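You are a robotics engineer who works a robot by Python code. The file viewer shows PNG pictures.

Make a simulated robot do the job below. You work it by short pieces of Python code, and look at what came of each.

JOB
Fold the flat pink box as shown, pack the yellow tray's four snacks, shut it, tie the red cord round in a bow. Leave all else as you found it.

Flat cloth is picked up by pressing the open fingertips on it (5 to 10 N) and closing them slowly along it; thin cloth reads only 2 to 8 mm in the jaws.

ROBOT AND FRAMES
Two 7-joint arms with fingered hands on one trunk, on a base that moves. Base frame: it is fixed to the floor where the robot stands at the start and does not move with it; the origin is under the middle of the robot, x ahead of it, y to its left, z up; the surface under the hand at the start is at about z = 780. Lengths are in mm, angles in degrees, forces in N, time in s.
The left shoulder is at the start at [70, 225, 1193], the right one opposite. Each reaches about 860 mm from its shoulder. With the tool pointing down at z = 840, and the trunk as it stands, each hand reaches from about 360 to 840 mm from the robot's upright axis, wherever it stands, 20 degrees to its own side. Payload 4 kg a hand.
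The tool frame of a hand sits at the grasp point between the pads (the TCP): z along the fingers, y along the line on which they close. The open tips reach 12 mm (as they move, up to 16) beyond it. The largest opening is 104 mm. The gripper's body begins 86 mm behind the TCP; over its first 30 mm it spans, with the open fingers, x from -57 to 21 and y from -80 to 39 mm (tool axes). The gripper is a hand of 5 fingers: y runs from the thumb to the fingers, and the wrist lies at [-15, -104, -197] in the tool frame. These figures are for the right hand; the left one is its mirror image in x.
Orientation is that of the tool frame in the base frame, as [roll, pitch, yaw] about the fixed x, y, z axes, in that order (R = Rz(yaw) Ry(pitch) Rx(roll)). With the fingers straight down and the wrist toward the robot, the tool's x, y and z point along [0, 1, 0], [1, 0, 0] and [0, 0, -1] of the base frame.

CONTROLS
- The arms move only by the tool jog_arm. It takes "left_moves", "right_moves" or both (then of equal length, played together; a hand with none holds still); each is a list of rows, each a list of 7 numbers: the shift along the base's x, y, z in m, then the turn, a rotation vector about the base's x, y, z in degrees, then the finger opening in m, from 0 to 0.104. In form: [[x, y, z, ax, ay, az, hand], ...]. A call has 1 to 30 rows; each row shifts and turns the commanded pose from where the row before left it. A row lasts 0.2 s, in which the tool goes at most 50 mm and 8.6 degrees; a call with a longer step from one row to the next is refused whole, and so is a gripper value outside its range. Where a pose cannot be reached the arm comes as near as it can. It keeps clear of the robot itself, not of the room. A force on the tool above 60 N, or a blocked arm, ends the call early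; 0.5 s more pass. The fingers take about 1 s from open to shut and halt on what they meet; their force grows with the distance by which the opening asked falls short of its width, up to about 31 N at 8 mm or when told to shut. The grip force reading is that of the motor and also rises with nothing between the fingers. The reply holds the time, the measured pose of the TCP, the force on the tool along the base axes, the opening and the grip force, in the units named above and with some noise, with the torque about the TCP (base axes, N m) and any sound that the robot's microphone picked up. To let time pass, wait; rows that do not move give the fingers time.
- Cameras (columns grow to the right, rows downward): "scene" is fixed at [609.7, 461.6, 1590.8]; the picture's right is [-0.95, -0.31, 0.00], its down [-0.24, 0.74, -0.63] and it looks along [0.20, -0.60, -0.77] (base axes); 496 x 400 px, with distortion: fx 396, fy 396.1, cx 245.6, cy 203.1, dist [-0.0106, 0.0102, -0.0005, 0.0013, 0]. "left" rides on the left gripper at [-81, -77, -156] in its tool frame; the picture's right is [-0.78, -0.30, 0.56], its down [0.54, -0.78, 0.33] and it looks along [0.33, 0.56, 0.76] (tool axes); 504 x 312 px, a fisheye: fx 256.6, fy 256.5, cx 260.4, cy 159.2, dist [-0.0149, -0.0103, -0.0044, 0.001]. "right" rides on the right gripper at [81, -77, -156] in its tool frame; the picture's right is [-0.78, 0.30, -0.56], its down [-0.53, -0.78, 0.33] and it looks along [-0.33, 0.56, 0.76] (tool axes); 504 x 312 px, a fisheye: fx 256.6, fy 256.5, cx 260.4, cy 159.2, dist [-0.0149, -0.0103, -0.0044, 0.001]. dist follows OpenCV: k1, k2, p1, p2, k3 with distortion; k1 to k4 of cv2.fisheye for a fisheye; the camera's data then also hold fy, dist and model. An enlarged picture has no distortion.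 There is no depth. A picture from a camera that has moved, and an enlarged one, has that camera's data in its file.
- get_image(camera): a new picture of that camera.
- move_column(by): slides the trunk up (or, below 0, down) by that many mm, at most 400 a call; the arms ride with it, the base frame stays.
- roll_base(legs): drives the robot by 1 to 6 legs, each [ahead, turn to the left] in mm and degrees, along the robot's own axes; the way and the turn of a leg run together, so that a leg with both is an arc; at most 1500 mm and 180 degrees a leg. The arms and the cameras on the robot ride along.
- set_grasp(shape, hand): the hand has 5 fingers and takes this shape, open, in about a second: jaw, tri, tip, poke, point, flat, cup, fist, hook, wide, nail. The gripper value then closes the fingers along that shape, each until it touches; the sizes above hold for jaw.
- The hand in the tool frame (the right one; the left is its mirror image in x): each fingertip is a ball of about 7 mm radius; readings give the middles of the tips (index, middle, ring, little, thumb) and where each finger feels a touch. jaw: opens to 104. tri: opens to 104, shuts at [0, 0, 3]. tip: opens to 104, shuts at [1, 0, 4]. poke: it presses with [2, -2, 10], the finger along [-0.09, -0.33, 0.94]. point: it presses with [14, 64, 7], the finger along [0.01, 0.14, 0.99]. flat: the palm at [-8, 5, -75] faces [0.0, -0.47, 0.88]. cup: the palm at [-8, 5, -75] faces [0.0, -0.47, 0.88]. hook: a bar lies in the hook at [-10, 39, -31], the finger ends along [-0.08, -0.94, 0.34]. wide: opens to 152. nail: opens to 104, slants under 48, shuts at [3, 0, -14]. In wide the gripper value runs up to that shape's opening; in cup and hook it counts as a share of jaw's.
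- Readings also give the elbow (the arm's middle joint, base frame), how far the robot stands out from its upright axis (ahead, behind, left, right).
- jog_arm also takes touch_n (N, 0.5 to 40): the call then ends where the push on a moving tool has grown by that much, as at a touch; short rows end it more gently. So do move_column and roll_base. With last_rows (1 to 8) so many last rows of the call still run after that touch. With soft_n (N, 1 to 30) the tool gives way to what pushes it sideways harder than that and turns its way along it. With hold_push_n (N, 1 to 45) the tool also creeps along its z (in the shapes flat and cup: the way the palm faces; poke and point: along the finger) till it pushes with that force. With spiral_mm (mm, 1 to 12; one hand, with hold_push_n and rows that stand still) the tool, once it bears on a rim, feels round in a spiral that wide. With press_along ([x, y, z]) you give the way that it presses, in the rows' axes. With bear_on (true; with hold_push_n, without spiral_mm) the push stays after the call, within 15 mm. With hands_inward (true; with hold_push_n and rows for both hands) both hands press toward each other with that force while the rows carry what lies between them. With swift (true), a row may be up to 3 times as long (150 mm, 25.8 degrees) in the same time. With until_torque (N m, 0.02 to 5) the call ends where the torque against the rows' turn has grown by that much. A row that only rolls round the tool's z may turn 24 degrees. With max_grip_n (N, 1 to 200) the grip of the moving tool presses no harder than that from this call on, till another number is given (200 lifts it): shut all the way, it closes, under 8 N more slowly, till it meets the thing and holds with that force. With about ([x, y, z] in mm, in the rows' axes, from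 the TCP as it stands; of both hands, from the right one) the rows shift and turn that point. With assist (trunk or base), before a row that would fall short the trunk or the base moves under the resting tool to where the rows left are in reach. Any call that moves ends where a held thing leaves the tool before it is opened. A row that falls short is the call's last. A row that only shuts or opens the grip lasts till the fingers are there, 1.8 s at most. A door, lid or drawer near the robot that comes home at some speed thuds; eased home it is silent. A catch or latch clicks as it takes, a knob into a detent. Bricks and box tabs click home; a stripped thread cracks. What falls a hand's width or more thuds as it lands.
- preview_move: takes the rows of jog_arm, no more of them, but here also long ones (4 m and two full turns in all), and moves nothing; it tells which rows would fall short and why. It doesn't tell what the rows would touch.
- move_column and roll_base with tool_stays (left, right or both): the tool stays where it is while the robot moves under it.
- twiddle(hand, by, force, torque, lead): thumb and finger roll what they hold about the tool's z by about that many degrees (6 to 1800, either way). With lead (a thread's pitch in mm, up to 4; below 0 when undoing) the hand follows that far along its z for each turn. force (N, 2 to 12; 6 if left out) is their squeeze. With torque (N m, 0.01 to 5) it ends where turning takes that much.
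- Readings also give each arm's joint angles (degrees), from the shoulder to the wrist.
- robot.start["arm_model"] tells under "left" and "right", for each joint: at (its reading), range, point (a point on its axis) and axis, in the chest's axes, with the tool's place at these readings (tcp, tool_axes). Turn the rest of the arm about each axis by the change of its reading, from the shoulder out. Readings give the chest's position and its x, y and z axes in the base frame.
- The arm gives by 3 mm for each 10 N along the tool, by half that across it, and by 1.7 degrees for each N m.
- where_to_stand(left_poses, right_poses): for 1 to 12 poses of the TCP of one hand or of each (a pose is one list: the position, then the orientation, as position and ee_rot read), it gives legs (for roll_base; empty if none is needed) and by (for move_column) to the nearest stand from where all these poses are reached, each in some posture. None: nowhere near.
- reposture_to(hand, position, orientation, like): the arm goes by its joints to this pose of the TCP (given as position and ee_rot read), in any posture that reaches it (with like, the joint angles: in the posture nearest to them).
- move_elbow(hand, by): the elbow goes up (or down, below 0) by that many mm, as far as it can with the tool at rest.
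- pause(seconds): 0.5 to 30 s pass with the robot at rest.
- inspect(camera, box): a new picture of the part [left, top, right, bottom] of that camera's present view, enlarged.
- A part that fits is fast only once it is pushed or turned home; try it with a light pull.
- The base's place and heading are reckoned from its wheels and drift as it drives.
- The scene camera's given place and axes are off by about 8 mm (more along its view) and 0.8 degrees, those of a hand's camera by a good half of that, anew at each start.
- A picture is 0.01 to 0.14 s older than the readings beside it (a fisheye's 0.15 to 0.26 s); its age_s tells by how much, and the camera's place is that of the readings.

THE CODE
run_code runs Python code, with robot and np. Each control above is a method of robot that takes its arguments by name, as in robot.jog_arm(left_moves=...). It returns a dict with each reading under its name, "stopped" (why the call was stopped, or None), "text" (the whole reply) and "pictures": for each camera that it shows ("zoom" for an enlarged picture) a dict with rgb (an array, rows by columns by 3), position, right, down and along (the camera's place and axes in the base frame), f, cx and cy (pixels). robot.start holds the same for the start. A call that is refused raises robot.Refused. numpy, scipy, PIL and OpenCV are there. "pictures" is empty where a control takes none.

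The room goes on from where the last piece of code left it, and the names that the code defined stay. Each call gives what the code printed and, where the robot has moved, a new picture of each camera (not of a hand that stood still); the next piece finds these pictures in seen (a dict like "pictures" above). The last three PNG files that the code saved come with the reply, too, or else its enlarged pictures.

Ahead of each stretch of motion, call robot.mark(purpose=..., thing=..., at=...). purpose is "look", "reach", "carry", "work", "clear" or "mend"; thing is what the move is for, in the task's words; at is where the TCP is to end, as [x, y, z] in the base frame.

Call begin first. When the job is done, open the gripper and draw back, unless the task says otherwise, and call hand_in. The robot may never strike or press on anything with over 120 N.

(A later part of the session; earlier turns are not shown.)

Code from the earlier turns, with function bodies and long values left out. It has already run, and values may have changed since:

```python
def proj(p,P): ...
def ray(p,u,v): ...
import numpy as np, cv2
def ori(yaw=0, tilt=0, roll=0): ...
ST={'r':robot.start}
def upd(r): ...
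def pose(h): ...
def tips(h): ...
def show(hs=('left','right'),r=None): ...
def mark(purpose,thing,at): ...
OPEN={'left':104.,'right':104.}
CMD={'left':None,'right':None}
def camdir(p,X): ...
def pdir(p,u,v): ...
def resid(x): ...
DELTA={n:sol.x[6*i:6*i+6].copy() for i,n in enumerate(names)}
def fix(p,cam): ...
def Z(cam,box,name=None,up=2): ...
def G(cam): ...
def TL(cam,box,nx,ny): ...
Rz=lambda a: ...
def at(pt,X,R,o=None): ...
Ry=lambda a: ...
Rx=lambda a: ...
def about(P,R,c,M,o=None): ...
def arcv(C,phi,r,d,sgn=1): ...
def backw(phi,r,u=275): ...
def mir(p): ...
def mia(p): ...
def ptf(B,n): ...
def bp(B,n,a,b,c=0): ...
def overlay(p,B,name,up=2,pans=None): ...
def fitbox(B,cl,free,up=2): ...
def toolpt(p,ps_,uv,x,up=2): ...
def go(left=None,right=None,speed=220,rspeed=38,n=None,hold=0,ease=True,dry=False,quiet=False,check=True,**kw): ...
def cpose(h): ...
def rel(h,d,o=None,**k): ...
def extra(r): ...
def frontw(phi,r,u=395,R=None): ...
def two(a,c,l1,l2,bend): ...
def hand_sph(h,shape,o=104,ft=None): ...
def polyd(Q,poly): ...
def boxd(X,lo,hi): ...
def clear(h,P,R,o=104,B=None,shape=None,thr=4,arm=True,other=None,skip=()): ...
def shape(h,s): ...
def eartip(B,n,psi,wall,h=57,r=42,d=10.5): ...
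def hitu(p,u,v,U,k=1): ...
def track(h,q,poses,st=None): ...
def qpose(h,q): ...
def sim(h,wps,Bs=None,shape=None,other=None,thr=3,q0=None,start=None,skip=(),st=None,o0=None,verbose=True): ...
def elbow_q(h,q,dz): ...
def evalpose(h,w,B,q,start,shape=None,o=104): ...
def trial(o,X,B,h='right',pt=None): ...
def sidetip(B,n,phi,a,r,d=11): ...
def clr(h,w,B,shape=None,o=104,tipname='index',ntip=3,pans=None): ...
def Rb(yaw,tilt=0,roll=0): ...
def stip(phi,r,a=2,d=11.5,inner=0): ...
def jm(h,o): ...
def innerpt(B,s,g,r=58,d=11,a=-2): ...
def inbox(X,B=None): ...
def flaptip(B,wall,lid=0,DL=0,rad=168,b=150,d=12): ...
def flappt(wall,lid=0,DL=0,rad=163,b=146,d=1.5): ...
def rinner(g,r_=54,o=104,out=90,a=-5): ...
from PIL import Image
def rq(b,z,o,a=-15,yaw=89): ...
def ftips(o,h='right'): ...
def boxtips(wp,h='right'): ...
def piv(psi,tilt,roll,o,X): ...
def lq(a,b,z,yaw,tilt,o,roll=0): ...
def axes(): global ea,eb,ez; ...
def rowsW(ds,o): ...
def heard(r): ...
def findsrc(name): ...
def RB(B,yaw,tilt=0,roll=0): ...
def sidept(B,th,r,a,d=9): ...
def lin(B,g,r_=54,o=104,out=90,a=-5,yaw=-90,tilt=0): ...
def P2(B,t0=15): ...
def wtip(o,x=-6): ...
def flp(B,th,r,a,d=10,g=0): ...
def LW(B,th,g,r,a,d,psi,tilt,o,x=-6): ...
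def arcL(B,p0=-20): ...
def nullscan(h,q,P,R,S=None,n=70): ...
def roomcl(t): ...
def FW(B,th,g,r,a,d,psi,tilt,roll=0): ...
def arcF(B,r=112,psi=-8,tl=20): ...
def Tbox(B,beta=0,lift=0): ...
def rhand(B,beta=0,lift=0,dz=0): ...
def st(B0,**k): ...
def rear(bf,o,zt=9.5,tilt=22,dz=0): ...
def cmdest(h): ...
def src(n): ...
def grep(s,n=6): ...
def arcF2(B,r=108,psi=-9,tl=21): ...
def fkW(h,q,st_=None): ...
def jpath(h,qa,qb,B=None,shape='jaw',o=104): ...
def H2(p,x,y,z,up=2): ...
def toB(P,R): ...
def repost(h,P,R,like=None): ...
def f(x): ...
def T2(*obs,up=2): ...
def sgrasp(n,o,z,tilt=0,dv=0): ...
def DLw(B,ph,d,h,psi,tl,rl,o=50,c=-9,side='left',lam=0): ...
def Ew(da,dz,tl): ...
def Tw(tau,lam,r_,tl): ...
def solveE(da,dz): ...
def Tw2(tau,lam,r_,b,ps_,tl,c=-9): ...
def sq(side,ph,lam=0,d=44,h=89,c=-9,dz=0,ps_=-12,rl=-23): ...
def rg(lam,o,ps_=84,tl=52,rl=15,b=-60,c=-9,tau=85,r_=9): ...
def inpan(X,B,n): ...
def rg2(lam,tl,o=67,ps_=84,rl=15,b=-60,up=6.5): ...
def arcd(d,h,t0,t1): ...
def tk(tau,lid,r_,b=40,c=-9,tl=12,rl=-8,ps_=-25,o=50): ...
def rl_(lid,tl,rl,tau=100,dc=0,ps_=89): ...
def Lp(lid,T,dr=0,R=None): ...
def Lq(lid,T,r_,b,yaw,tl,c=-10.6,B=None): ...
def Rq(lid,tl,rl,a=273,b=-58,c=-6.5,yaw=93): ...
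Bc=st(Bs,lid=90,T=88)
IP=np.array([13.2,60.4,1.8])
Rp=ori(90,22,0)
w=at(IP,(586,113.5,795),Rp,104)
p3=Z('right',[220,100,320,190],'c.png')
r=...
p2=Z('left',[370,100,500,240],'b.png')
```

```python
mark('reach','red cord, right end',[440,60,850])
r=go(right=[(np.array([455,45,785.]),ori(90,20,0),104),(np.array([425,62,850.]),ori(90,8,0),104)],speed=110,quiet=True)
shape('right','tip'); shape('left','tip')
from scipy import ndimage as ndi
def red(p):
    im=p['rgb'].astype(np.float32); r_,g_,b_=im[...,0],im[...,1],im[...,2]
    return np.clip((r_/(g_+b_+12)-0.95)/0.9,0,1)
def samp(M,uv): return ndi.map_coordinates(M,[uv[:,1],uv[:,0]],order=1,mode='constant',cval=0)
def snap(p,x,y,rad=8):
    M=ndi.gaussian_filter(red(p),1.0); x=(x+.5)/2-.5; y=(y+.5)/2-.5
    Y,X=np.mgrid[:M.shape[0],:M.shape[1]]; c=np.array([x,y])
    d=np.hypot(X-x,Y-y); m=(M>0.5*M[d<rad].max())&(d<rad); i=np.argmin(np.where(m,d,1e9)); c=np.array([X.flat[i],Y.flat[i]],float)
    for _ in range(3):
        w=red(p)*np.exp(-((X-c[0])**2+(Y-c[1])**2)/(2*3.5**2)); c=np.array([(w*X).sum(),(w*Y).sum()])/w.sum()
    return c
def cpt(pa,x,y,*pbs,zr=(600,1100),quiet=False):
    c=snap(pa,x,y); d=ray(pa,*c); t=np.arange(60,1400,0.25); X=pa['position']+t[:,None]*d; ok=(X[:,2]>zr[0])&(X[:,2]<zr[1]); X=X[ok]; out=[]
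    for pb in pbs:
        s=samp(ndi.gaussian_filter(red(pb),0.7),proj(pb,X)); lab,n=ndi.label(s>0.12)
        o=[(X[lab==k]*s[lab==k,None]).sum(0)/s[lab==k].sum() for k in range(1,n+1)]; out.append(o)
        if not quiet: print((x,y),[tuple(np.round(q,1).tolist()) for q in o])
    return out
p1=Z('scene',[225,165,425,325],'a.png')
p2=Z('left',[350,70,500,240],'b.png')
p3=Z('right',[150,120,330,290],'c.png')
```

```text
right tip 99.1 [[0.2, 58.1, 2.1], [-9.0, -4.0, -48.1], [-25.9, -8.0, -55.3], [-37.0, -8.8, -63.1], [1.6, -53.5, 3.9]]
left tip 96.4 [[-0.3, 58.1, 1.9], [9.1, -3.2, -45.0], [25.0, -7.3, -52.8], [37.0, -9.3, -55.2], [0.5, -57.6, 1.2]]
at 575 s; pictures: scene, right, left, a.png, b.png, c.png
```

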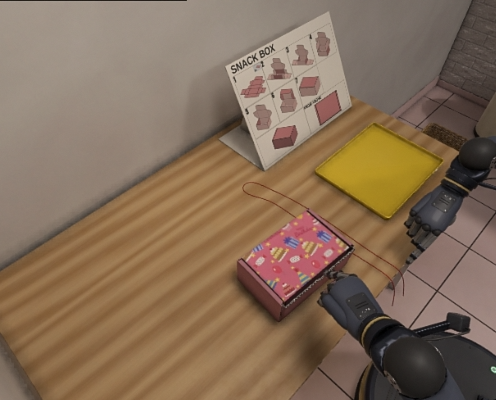

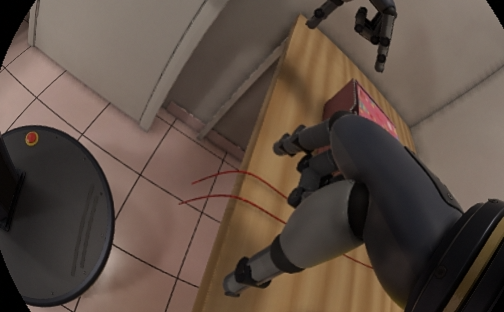

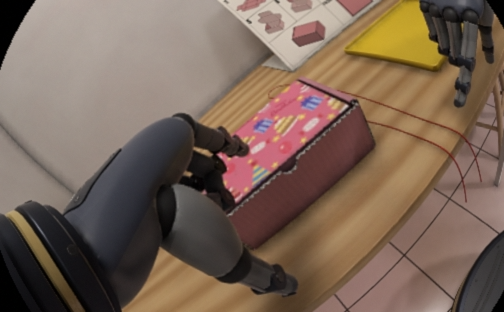

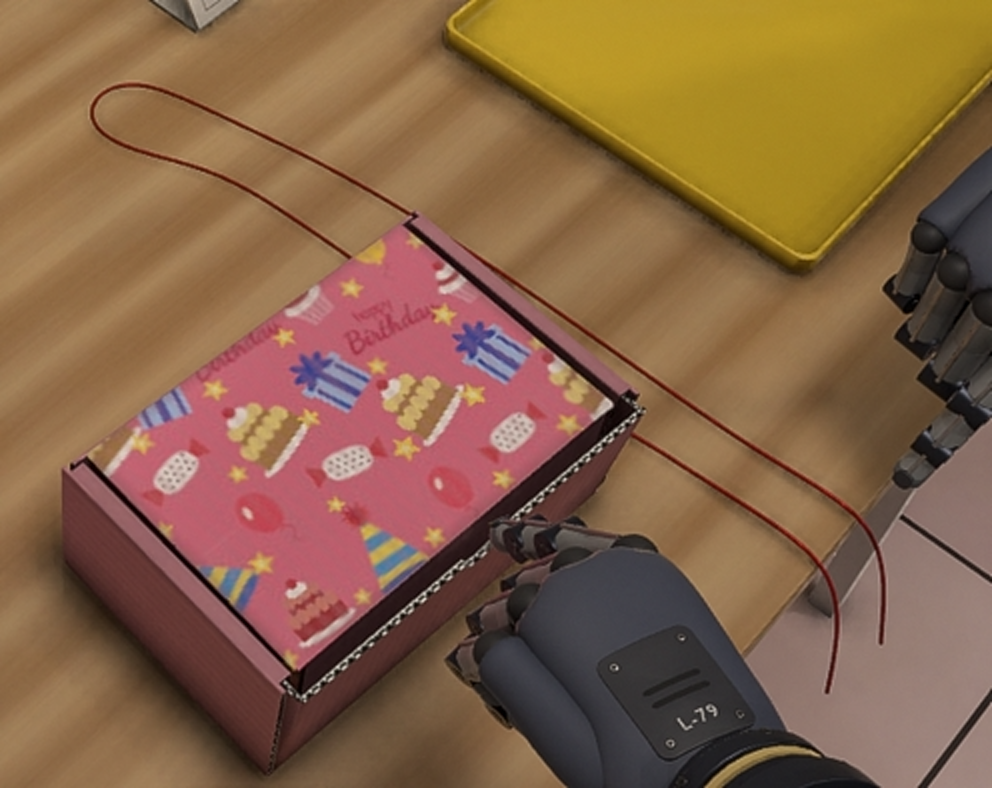

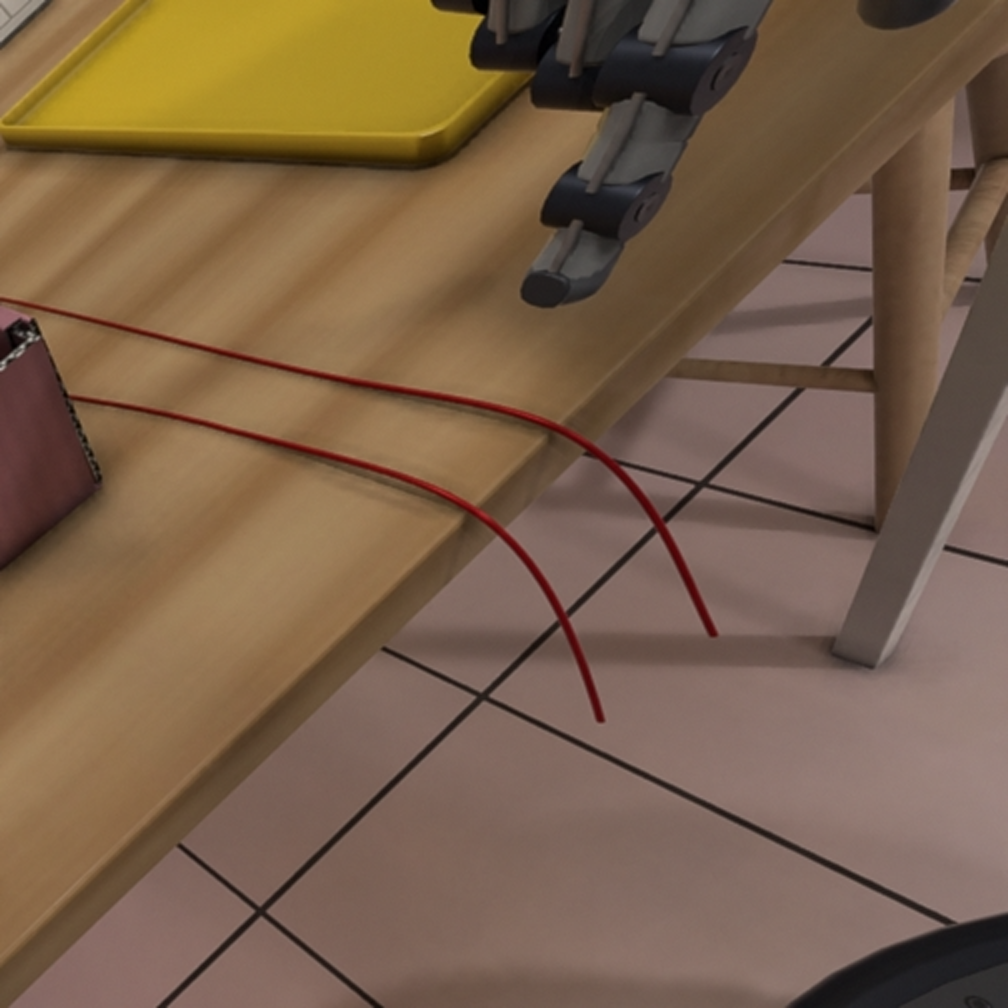

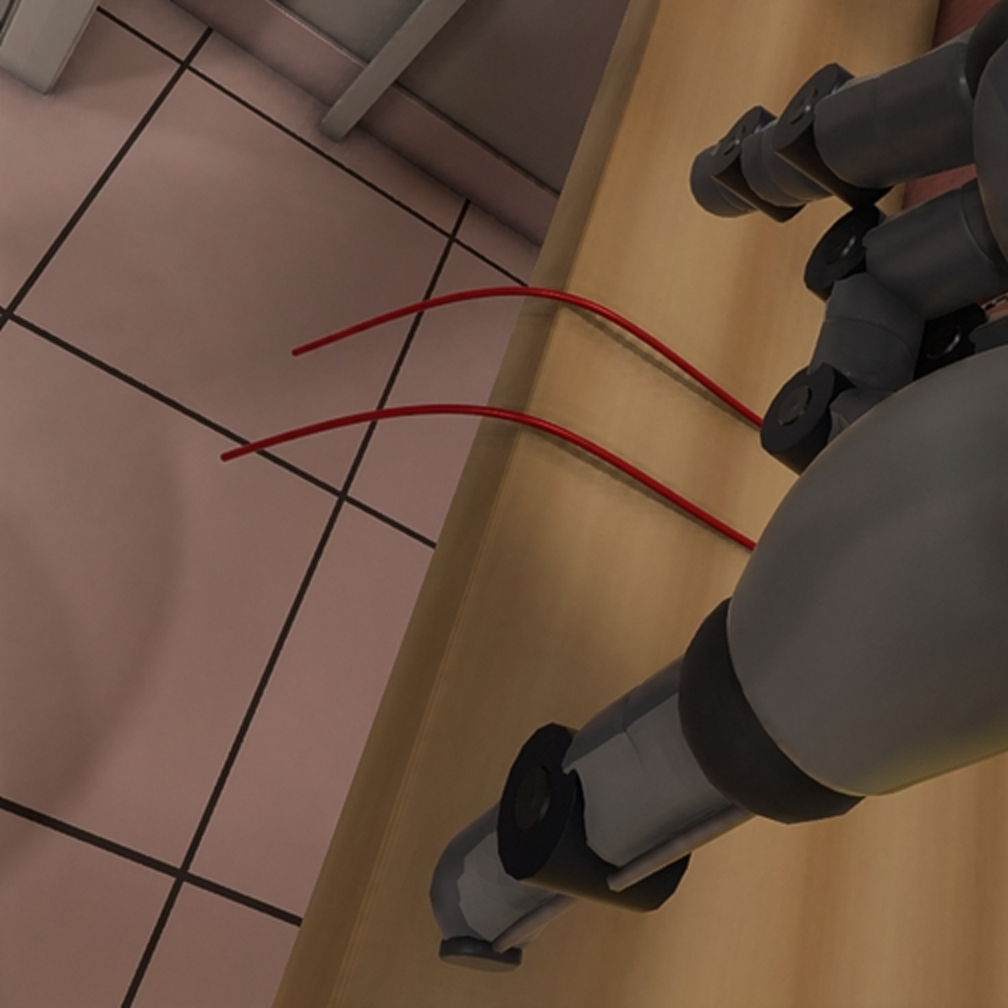

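```python
def arcl(X): return np.r_[0,np.cumsum(np.linalg.norm(np.diff(X,axis=0),axis=1))]
def resamp(X,ds=4):
    from scipy.interpolate import CubicSpline
    X=np.array(X,float); s=arcl(X); Y=CubicSpline(s,X)(np.linspace(0,s[-1],400)); s=arcl(Y); n=max(3,int(round(s[-1]/ds))+1); t=np.linspace(0,s[-1],n)
    return np.stack([np.interp(t,s,Y[:,i]) for i in range(3)],1)
def ridge(p):
    if 'rd' not in p:
        M=ndi.gaussian_filter(red(p),0.8); m=M>0.15; D=ndi.distance_transform_edt(m); D=ndi.gaussian_filter(D,1.0)
        Hxx=ndi.gaussian_filter(D,1,order=(0,2));Hyy=ndi.gaussian_filter(D,1,order=(2,0));Hxy=ndi.gaussian_filter(D,1,order=(1,1)); gx=ndi.gaussian_filter(D,1,order=(0,1));gy=ndi.gaussian_filter(D,1,order=(1,0))
        th=0.5*np.arctan2(2*Hxy,Hxx-Hyy)+np.pi/2; nx,ny=np.cos(th),np.sin(th); l=Hxx*nx*nx+2*Hxy*nx*ny+Hyy*ny*ny; t=-(gx*nx+gy*ny)/np.minimum(l,-1e-6)
        ok=m&(l<-0.02)&(abs(t)<0.7); Y,X=np.nonzero(ok); from scipy.spatial import cKDTree
        P=np.c_[X+(t*nx)[ok],Y+(t*ny)[ok]]; p['rd']=(P,np.c_[nx[ok],ny[ok]],cKDTree(P))
    return p['rd']
def snake(X0,ps,ds=4,it=12,gate=(6,2.5),sm=2.0):
    X=resamp(X0,ds); n=len(X); D2=np.diff(np.eye(n),2,axis=0); D3=np.diff(np.eye(n),3,axis=0)
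    for k in range(it):
        g=gate[0]+(gate[1]-gate[0])*min(1,k/(it*.6)); A=np.kron(sm**2*(D3.T@D3)*4+0.15*D2.T@D2,np.eye(3)); b=-A@X.ravel(); A=A+np.eye(3*n)*0.003; cnt=np.zeros((len(ps),n),int); res=np.zeros((len(ps),n))
        T=np.gradient(X,axis=0); T/=np.linalg.norm(T,axis=1)[:,None]
        for i in range(n): A[3*i:3*i+3,3*i:3*i+3]+=np.outer(T[i],T[i])*(5 if i in(0,n-1) else 0.1)
        for j,p in enumerate(ps):
            P,N,tr=ridge(p); uv=proj(p,X); tv=proj(p,X+T)-uv; tv/=np.linalg.norm(tv,axis=1)[:,None]+1e-9; sc=np.linalg.norm(X-p['position'],axis=1)/p['f']; dd,ii=tr.query(uv,k=25)
            J=np.stack([proj(p,X+e*.1)-uv for e in np.eye(3)],2)/.1
            for i in range(n):
                c=[m for d_,m in zip(dd[i],ii[i]) if d_*sc[i]<g and m<len(P) and abs(N[m]@tv[i])<0.6]
                if not c: continue
                m=c[0]; a=N[m]@J[i]*sc[i]; e=N[m]@(P[m]-uv[i])*sc[i]; w=p.get('w',1.)/(1+(e/2)**2); A[3*i:3*i+3,3*i:3*i+3]+=w*np.outer(a,a); b[3*i:3*i+3]+=w*a*e; cnt[j,i]=1; res[j,i]=e
        X=X+np.linalg.solve(A,b).reshape(-1,3)
    print('len %.0f'%arcl(X)[-1],'seen',cnt.sum(1),'of',n,'rms',np.round(np.sqrt((res**2).sum(1)/np.maximum(1,cnt.sum(1))),2))
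    return X
def along(X,s):
    a=arcl(X); s=s if s>=0 else a[-1]+s; f=lambda t:np.array([np.interp(t,a,X[:,i]) for i in range(3)]); d=f(min(s+3,a[-1]))-f(max(s-3,0)); return f(s),d/np.linalg.norm(d)
EL=[T2((p2,601,721),(p3,294,353),(p1,828,693))[0]]; ER=[T2((p2,714,635),(p3,222,458),(p1,881,644))[0]]; print(EL,ER)
for xy in [(570,630),(520,550),(460,500),(330,455)]: cpt(p2,*xy,p3)
for xy in [(670,540),(610,460),(530,418),(400,390)]: cpt(p2,*xy,p3)
U=np.array([H2(p1,x,y,781.3) for x,y in[(805,548),(720,490),(636,434),(350,257),(290,215),(230,181),(170,160),(125,149),(98,135),(92,115),(105,92),(135,84),(175,94),(280,143),(415,214),(560,315),(700,412),(850,512)]]); print(np.round(U[:,:2]).tolist(),arcl(resamp(U))[-1])
```

```text
[array([401.97880209, 137.52707043, 697.59334679])] [array([397.24744004,  99.13918479, 702.67693943])]
(570, 630) [(411.4, 135.2, 737.6), (419.6, 119.9, 710.0)]
(520, 550) [(423.4, 135.4, 769.0), (433.3, 118.9, 742.4)]
(460, 500) [(437.6, 135.7, 782.9), (449.2, 118.8, 757.0)]
(330, 455) [(474.3, 136.0, 784.8), (489.1, 119.7, 760.0)]
(670, 540) [(402.6, 114.5, 764.6), (409.0, 99.6, 742.8)]
(610, 460) [(415.1, 116.8, 793.0), (423.2, 100.6, 771.5)]
(530, 418) [(431.1, 118.4, 804.5), (440.9, 101.9, 783.4)]
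(400, 390) [(462.8, 119.6, 804.0), (475.0, 103.6, 783.4)]
[[445.0, 134.0], [490.0, 136.0], [537.0, 139.0], [705.0, 157.0], [746.0, 158.0], [784.0, 164.0], [817.0, 176.0], [839.0, 188.0], [857.0, 192.0], [869.0, 184.0], [877.0, 167.0], [869.0, 151.0], [848.0, 140.0], [783.0, 125.0], [700.0, 110.0], [606.0, 108.0], [522.0, 106.0], [440.0, 102.0]] 906.8643217441638
at 575 s; pictures: none, as the robot has not moved
```

```python
ER=snake([(397.2,99.1,702.7),(409,99.6,742.8),(423.2,100.6,771.5),(440.9,101.9,783.4),(475,103.6,783.4)],[p2,p3,p1])
EL=snake([(402,137.5,697.6),(411.4,135.2,737.6),(423.4,135.4,769),(437.6,135.7,782.9),(474.3,136,784.8)],[p2,p3,p1])
X,T=along(ER,54); print(X,T)
TPR=np.array([0.5,-0.7,3.5]); TPL=TPR*[-1,1,1]
Rg=ori(90,12,-16)
wg=at(TPR,X,Rg,16); wp=(wg[0]+[-14,-2,30],Rg,18)
sim('right',[wp,wg],Bc)
n_,S_,r_=hand_sph('right','tip',16); Xs=wg[0]+S_@Rg.T; d=np.linalg.norm(Xs[:,None]-EL[None],axis=2).min(1)-r_; print('to EL',d.min(),n_[d.argmin()]); d=np.linalg.norm(Xs[:,None]-ER[None],axis=2).min(1)-r_; print('to ER',sorted(zip(np.round(d,1),n_))[:4])
go(right=[wp,wg],dry=True);
```

```text
len 130 seen [34 34 33] of 34 rms [0.51 0.15 1.1 ]
len 132 seen [34 34 34] of 34 rms [0.51 0.23 0.91]
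[413.59337047 100.01277408 754.05298306] [0.39470827 0.03467526 0.91815195]
  0 [399  98 788] q [ -3  36 -47 131  25 -50 -25] el [ 270 -338  918]  
  1 [413 100 758] q [ -2  36 -48 125  28 -44 -28] el [ 275 -335  918]  
to EL 13.59223496301098 index
to ER [(np.float64(8.0), 'thumb'), (np.float64(8.6), 'index'), (np.float64(11.5), 'thumb'), (np.float64(11.7), 'index')]
6 rows: every row is in reach
at 577 s; pictures: scene
```

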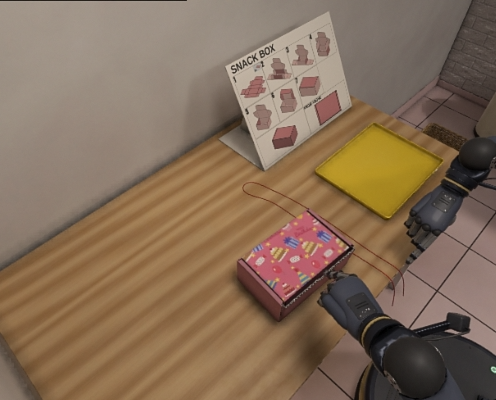

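```python
def zbox(cam,X,half):
    p=G(cam); X=np.atleast_2d(X); c=X.mean(0); uv=proj(p,X); d=np.linalg.norm(c-p['position']); h=half*p['f']/d; H,W_=p['rgb'].shape[:2]
    b=[uv[:,0].min()-h,uv[:,1].min()-h*.8,uv[:,0].max()+h,uv[:,1].max()+h*.8]
    return [int(max(0,b[0])),int(max(0,b[1])),int(min(W_,b[2])),int(min(H,b[3]))]
def look(X,half=60,cams=('scene','left','right'),marks=True):
    out=[]
    for c in cams:
        nm={'scene':'a.png','left':'b.png','right':'c.png'}[c]
        try: p=Z(c,zbox(c,X,half),nm)
        except Exception as e: print(c,'no view',e); out.append(None); continue
        p['cam']=c; p['name']=nm; p['w']=0.4 if c=='scene' else 1.; out.append(p)
        if marks: draw(p)
    return out
def draw(p,curves=(),pts=None):
    im=cv2.resize(p['rgb'],None,fx=2,fy=2,interpolation=cv2.INTER_CUBIC).copy()
    P=[tips(h)[i] for h in('left','right') for i in(0,4)] if pts is None else pts
    for X in P:
        if (X-p['position'])@p['along']>20:
            u=(proj(p,np.array([X]))[0]+.5)*2-.5; cv2.circle(im,tuple(np.round(u).clip(-5000,5000).astype(int).tolist()),int(7*2*p['f']/np.linalg.norm(X-p['position'])),(0,255,255),1,cv2.LINE_AA)
    for C in curves:
        u=(proj(p,C)+.5)*2-.5
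        for k,q in enumerate(u): cv2.circle(im,tuple(np.round(q).clip(-5000,5000).astype(int).tolist()),2,(0,255,0),-1,cv2.LINE_AA)
    Image.fromarray(im).save(p['name'])
def rel_tool(h,C):
    P,R=pose(h); f=np.array(ST['r'][h+'_fingertips']); m=(f[0]+f[4])/2; Y=(resamp(C,0.5)-P)@R-m; i=np.argmin(Y[:,0]**2+Y[:,2]**2+0.05*Y[:,1]**2); t=Y[min(i+4,len(Y)-1)]-Y[max(i-4,0)]
    print(h,'cord at tool offset',np.round(Y[i],1),'s %.0f'%(i*.5),'dir',np.round(t/np.linalg.norm(t),2)); return R@Y[i]
mark('reach','red cord, right end',wg[0])
r=go(right=[wp,wg],speed=100,hold=1)
ps=look(X,55); ER=snake(ER,ps); rel_tool('right',ER)
```

```text
R [412.6 100.2 756.4] ytr [ 90.1  12.1 -16.1] F [-0.3  0.1  0.2] w 18.5 g 0.9 el [ 277 -333  918] q [ -1  36 -48 125  27 -44 -27]
len 139 seen [15 16 21] of 33 rms [0.72 0.15 0.17]
right cord at tool offset [-0.1  2.1 -0.2] s 54 dir [-0.65  0.19 -0.74]
at 581 s; pictures: scene, right, a.png, b.png, c.png
```

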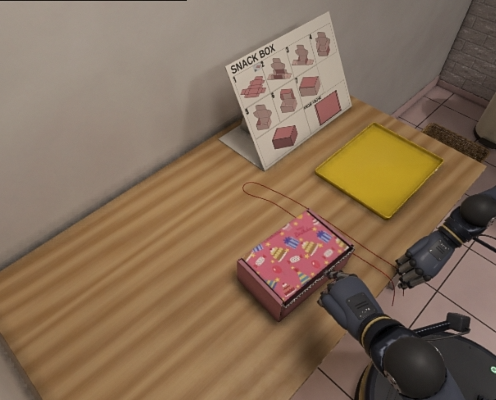

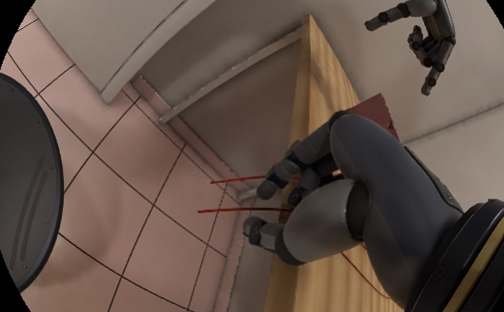

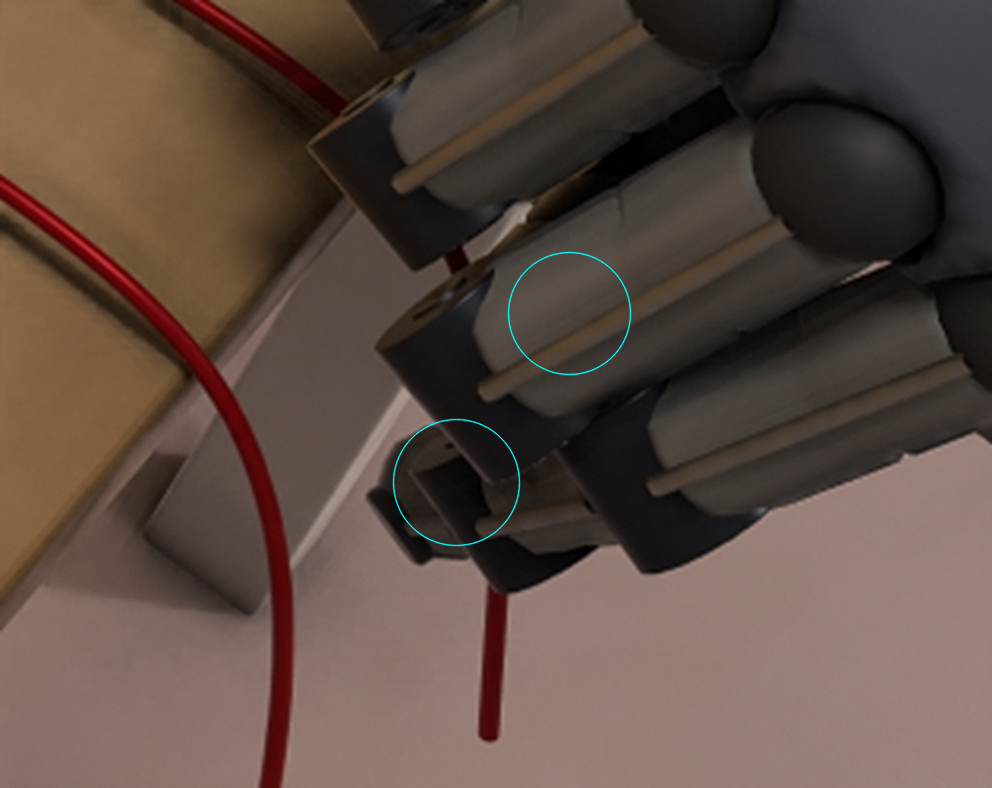

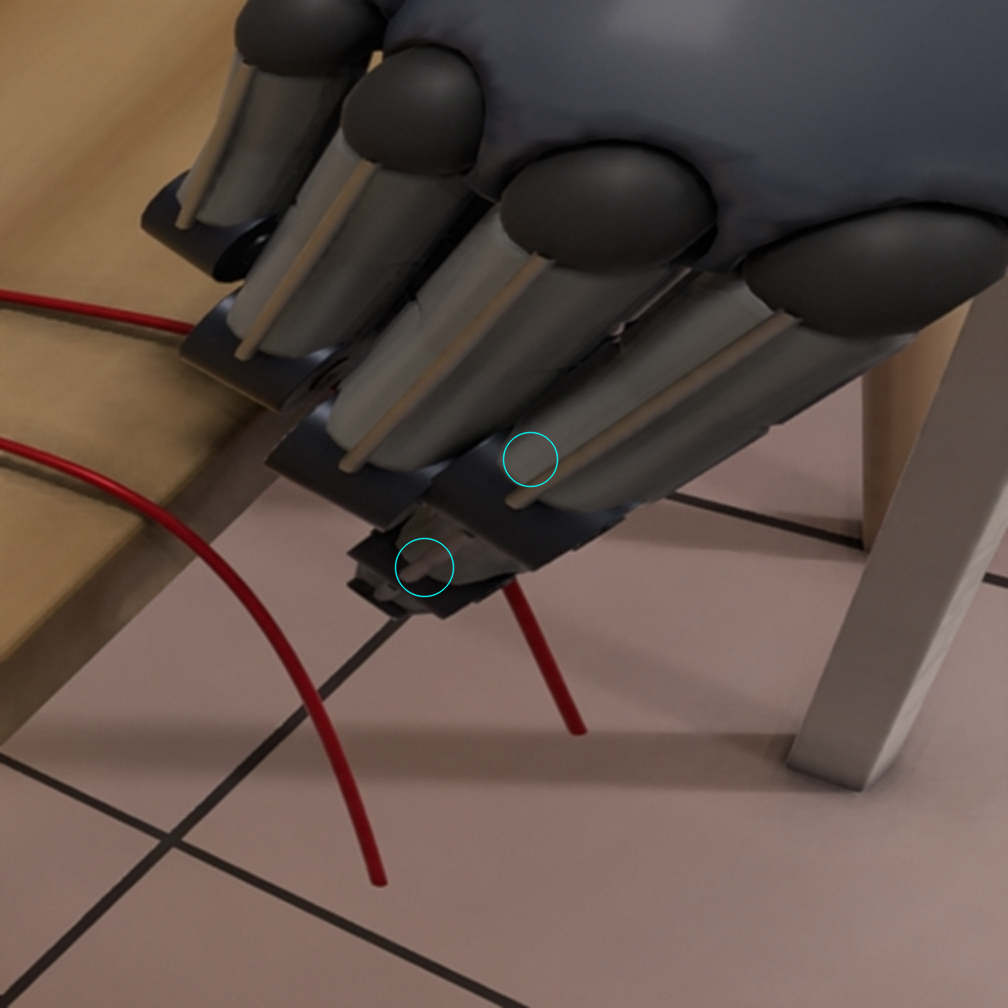

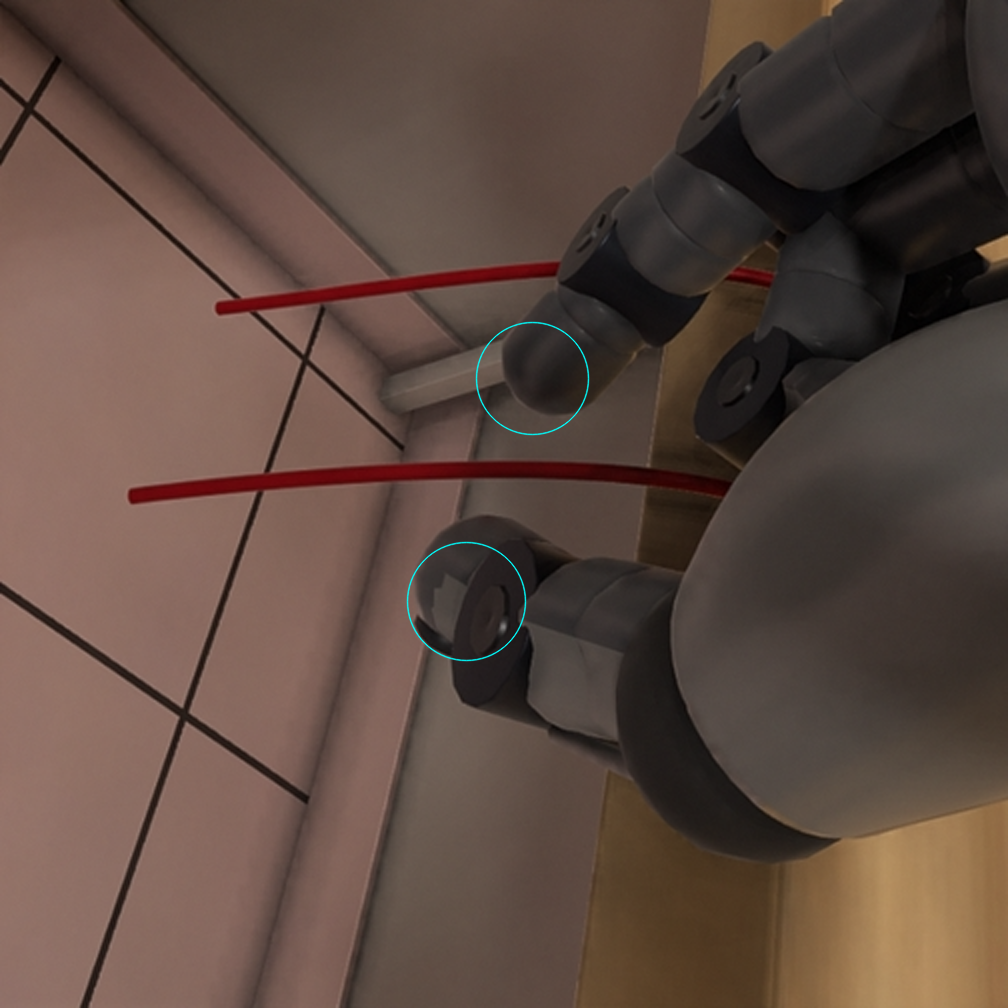

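```python
src('fix'); src('toW'); src('zoom'); src('proj'); src('pose')
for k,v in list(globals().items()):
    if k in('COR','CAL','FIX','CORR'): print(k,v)
```

```text
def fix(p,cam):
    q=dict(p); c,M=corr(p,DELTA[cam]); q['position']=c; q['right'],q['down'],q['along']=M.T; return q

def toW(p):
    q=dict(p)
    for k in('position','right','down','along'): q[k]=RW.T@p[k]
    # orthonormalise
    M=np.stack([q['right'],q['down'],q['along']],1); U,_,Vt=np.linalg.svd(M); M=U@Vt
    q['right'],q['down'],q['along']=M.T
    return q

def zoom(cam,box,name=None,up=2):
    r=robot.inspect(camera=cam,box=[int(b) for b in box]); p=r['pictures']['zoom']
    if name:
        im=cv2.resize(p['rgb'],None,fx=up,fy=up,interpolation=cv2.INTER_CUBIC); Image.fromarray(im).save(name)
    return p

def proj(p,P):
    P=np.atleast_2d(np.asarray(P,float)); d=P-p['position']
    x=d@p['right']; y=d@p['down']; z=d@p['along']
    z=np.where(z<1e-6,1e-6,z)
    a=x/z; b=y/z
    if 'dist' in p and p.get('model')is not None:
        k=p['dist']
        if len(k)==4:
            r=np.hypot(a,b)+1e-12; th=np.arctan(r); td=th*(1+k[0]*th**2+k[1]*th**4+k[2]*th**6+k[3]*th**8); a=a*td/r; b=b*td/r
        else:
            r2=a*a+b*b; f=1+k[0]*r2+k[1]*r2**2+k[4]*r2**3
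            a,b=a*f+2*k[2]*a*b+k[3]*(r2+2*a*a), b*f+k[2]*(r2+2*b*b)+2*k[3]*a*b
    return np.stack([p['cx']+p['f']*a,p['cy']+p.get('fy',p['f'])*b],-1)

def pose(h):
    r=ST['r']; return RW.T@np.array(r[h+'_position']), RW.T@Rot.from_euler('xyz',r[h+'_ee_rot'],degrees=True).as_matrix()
at 581 s; pictures: none, as the robot has not moved
```

```python
src('corr'); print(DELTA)
CALP=[('right',ps[2],tips('right')[0],(555,362)),('right',ps[2],tips('right')[4],(480,580))]; CALC=[(ps,ER.copy())]
mark('carry','red cord, right end',[560,-40,870])
r=upd(robot.jog_arm(right_moves=[[0,0,0,0,0,0,o/1000] for o in (10,4,0,0)],max_grip_n=8)); extra(r); show(('right',)); OPEN['right']=0; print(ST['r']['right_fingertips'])
ps=look(X,40,cams=('right',))
```

```text
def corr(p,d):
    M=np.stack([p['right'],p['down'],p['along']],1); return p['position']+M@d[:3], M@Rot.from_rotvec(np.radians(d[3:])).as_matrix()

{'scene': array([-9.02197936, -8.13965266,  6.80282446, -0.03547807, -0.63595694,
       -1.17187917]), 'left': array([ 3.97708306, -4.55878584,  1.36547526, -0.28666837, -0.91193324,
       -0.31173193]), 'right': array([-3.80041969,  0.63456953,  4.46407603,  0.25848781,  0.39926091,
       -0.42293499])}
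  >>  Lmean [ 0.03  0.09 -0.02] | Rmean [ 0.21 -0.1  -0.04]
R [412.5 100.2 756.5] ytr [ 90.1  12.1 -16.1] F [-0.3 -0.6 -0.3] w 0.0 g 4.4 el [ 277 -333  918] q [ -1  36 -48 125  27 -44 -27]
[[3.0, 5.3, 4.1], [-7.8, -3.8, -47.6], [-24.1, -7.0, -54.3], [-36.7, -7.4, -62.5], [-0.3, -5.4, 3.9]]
at 584 s; pictures: scene, right, c.png
```

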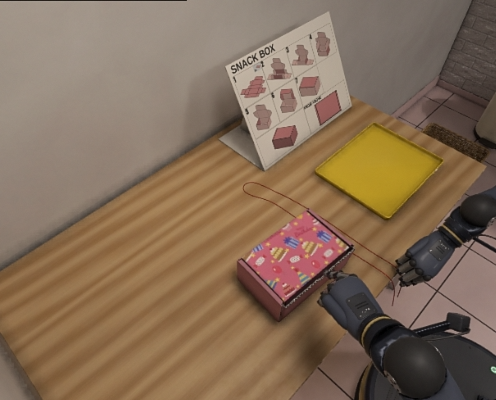

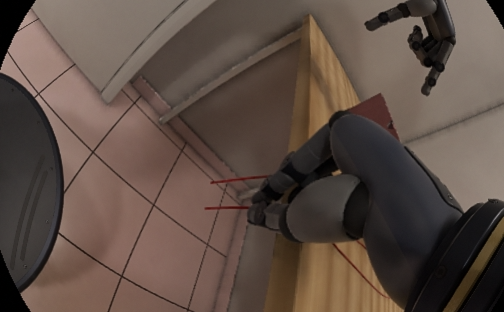

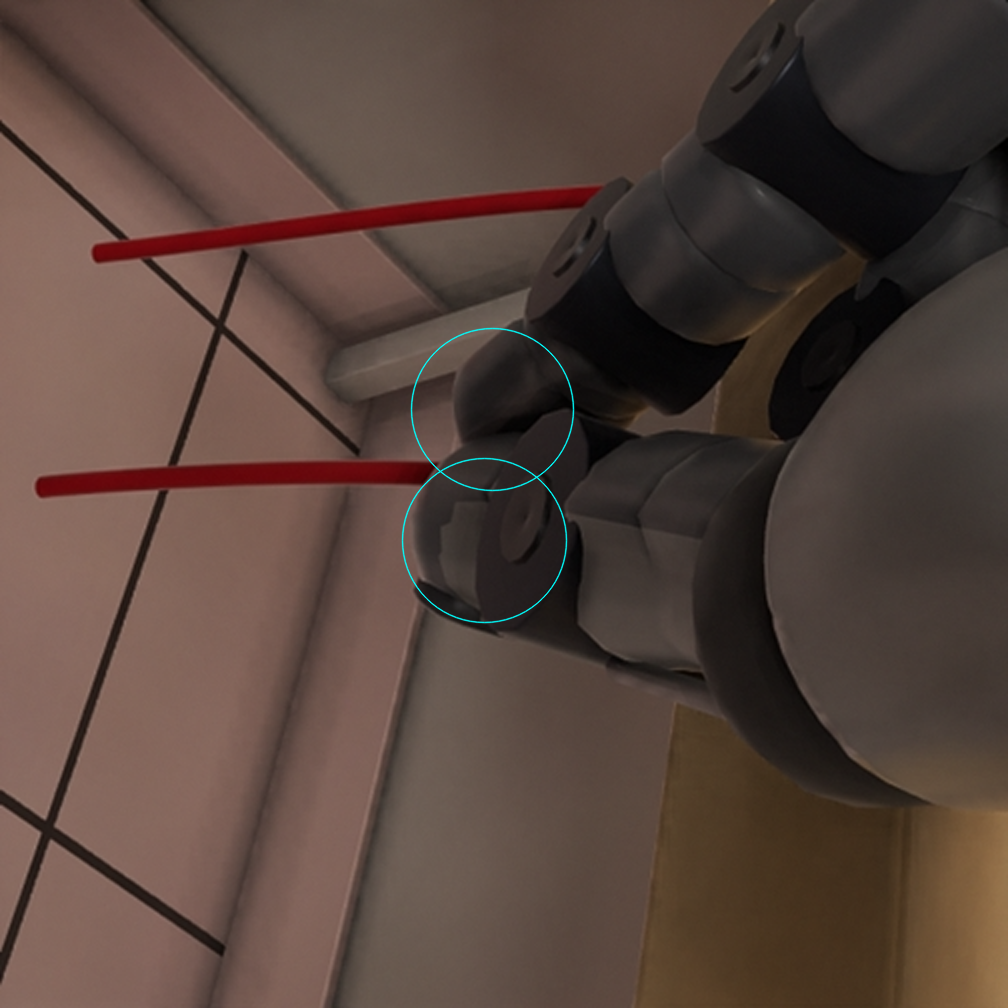

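```python
PR,RR=pose('right')
w1=(PR+[-4,-8,55],ori(88,12,-5),0); w2=(np.array([470,20,865.]),ori(80,12,12),0); w3=(np.array([560,-40,875.]),ori(70,12,25),0)
sim('right',[w1,w2,w3],Bc)
r=go(right=[w1,w2,w3],speed=130); print(ST['r']['right_fingertips'])
ps=look(pose('right')[0],70,cams=('left','right'))
p1=Z('scene',[225,145,425,305],'a.png')
```

```text
0 [409  92 812] q [  4  38 -44 131  40 -55 -19] el [ 304 -340  928]  
  1 [470  20 865] q [  9  52 -29 127  76 -56 -18] el [ 338 -395  990]  
  2 [560 -40 875] q [ 13  55 -22 108  99 -61 -26] el [ 352 -401 1007]  
R [559.5 -38.9 876.7] ytr [70.  11.9 25.2] F [ 0.3 -0.8  0.1] w 0.0 g 8.3 el [ 349 -400 1006] q [ 13  54 -21 108  98 -62 -25]
[[1.9, 1.7, 4.1], [-9.0, -4.2, -47.4], [-25.5, -6.9, -56.6], [-36.7, -7.4, -62.5], [-1.1, -7.7, 4.4]]
at 592 s; pictures: scene, right, b.png, c.png, a.png
```

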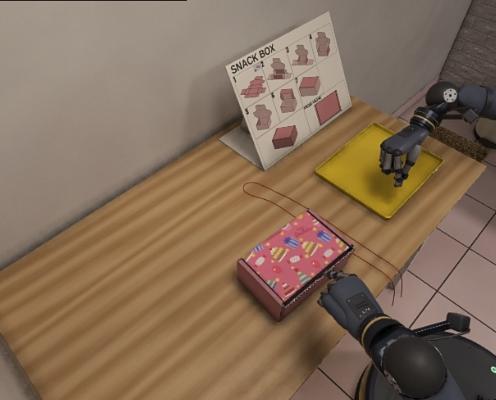

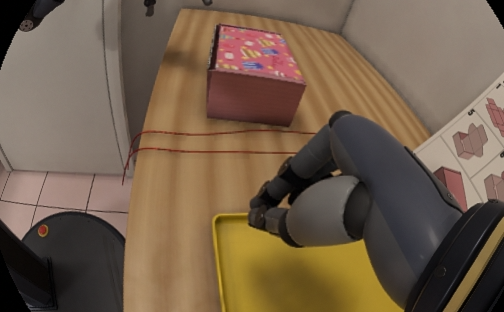

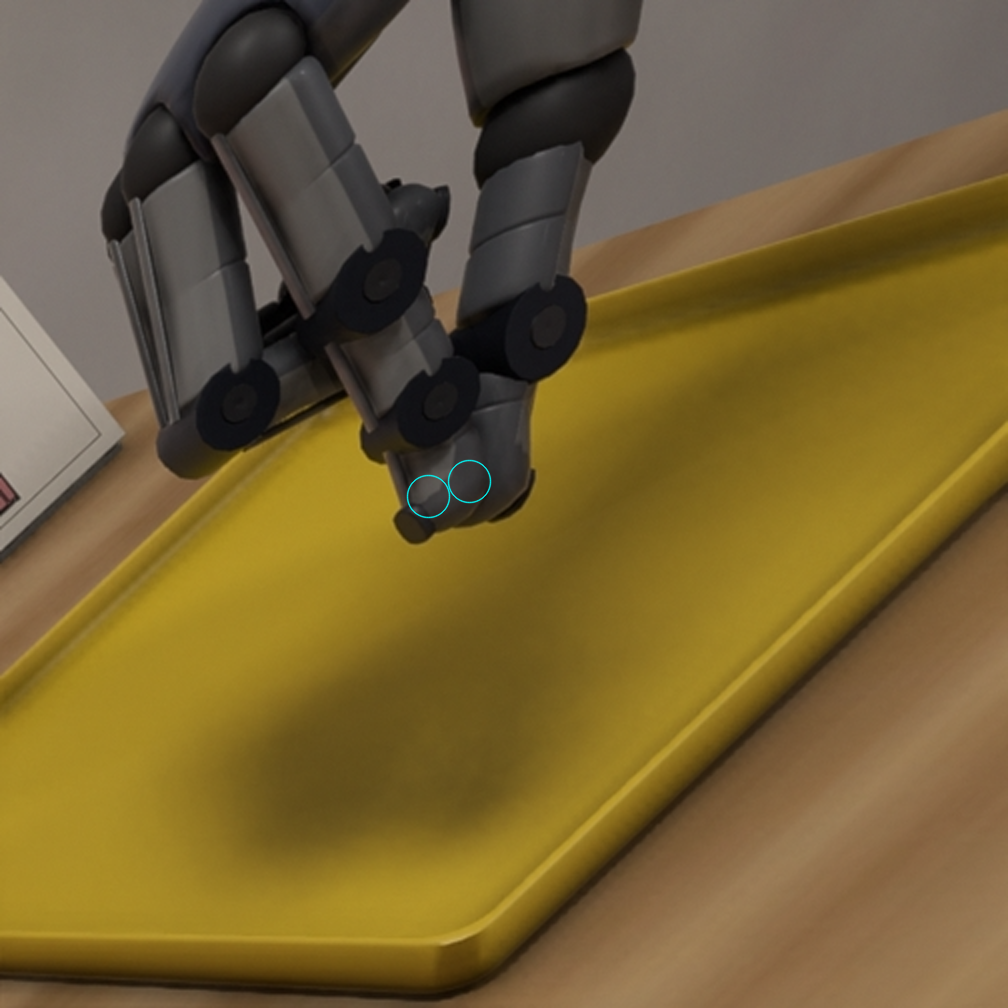

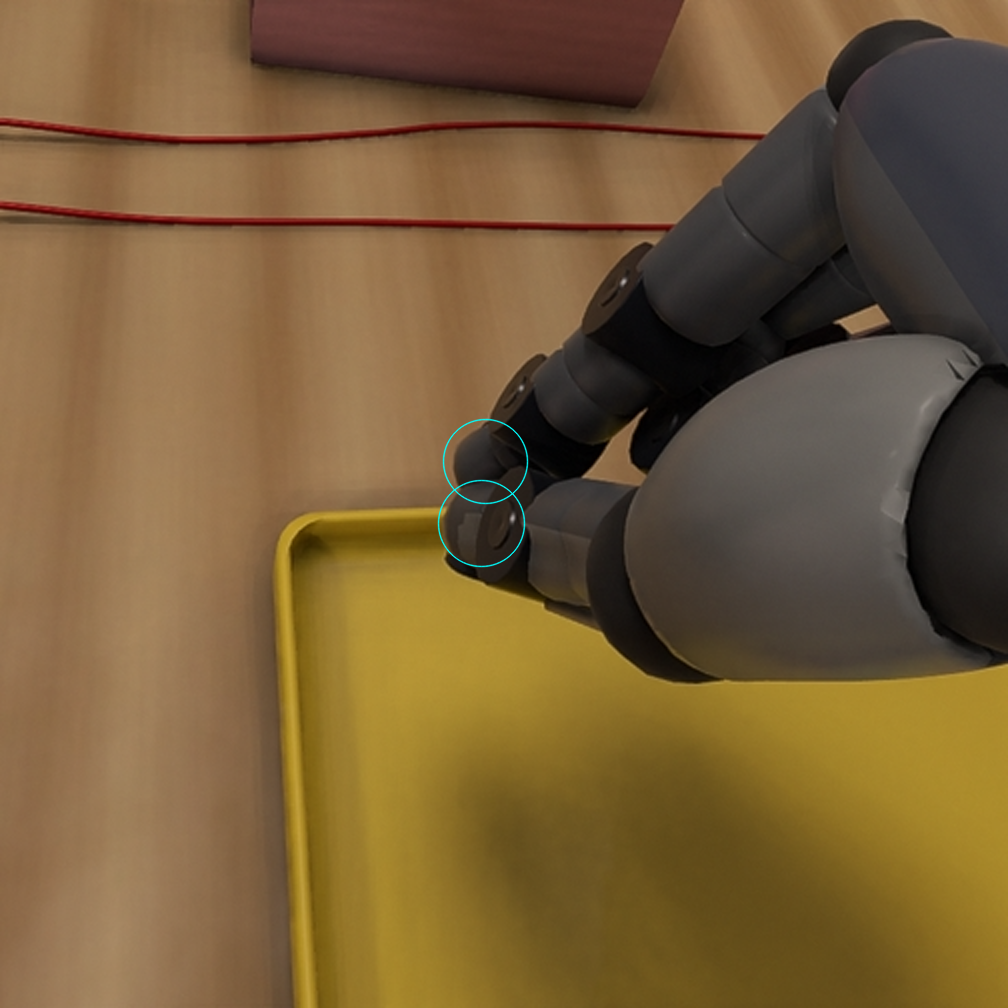

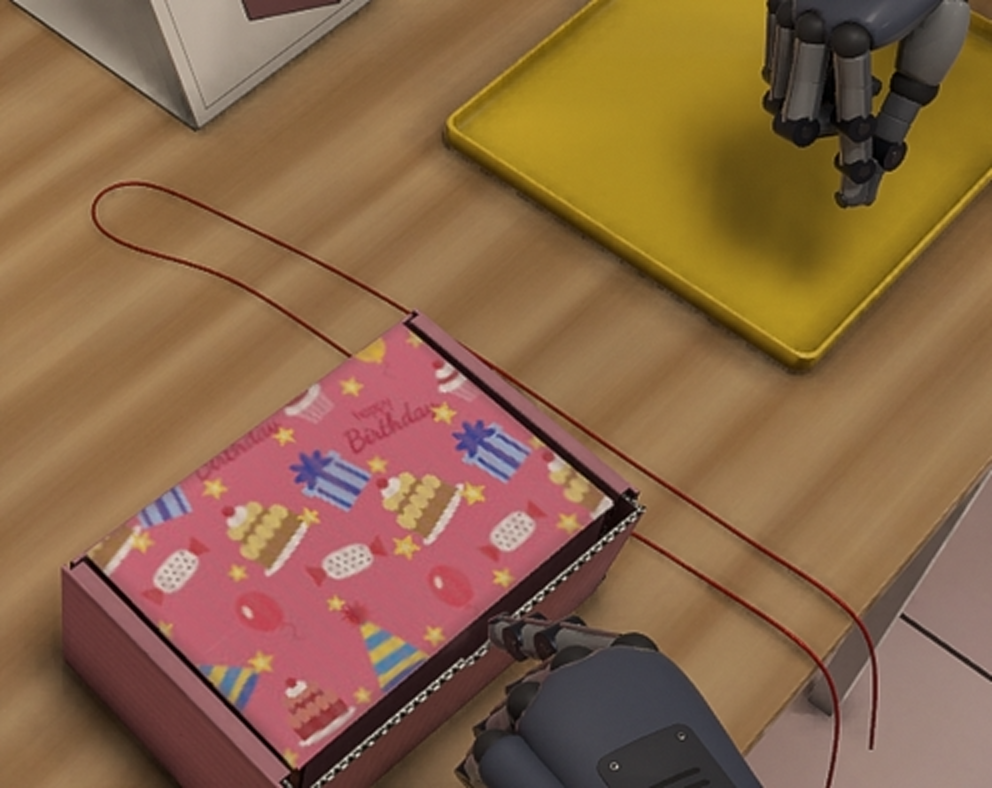

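```python
def draw(p,curves=(),pts=None,rad=7):
    im=cv2.resize(p['rgb'],None,fx=2,fy=2,interpolation=cv2.INTER_CUBIC).copy()
    P=[tips(h)[i] for h in('left','right') for i in(0,4)] if pts is None else pts
    for X in P:
        d=X-p['position']
        if d@p['along']>20:
            d/=np.linalg.norm(d); a=np.cross(d,p['down']); a/=np.linalg.norm(a); b=np.cross(d,a); t=np.linspace(0,2*np.pi,25)[:,None]
            u=(proj(p,X+rad*(np.cos(t)*a+np.sin(t)*b))+.5)*2-.5; cv2.polylines(im,[np.round(u.clip(-5000,5000)*16).astype(np.int32)],False,(0,255,255),1,cv2.LINE_AA,4)
    for C in curves:
        u=(proj(p,C)+.5)*2-.5
        for k,q in enumerate(u): cv2.circle(im,tuple(np.round(q).clip(-5000,5000).astype(int).tolist()),2,(0,255,0),-1,cv2.LINE_AA)
    Image.fromarray(im).save(p['name'])
Rg=ori(90,8,-16); X=np.array([413.6,103,754])
wp=at(TPR,X+[-12,-6,38],Rg,20)
wl0=(np.array([440,290,880.]),ori(-55,20,4),50); wl=(np.array([428,215,800.]),ori(-88,22,10),20)
sim('right',[(np.array([450,50,850.]),ori(85,10,0),10),wp],Bc); sim('left',[wl0,wl],Bc,other=(wg[0],wg[1],20,'tip'))
mark('mend','red cord, right end',wp[0])
r=go(left=[wl0,wl],right=[(np.array([450,50,850.]),ori(85,10,0),10),wp],speed=150,hold=1)
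ps=look(X+[0,15,0],60)
ER=snake(ER[:26]+[0,3,0],ps); EL=snake(EL,ps); print(along(ER,54))
```

```text
0 [450  50 850] q [ 10  47 -37 132  57 -59 -17] el [ 337 -370  965]  
  1 [401  97 796] q [  1  35 -50 133  22 -57 -20] el [ 287 -329  917]  
  0 [440 290 880] q [ -2  36  -4 124  77 -70 -48] el [ 58 459 925]  
  1 [428 215 800] q [  6  30 -21 107  86 -79 -83] el [108 436 907]  
L [428.2 214.3 800. ] ytr [-87.9  22.    9.9] F [-0.3  0.3  0.1] w 21.1 g 0.0 el [105 436 907] q [  6  30 -22 107  87 -78 -82]
R [401.8  97.1 794.5] ytr [ 90.    7.8 -16.4] F [-0.5 -0.4  0. ] w 19.4 g 0.1 el [ 288 -329  914] q [  1  35 -50 133  21 -57 -20]
len 105 seen [ 5 27 24] of 27 rms [1.54 0.13 0.17]
len 137 seen [10 28 23] of 34 rms [0.86 0.18 0.22]
(array([413.29803285, 102.73906308, 754.10352078]), array([3.65352051e-01, 8.60970168e-04, 9.30869023e-01]))
at 595 s; pictures: scene, right, left, a.png, b.png, c.png
```

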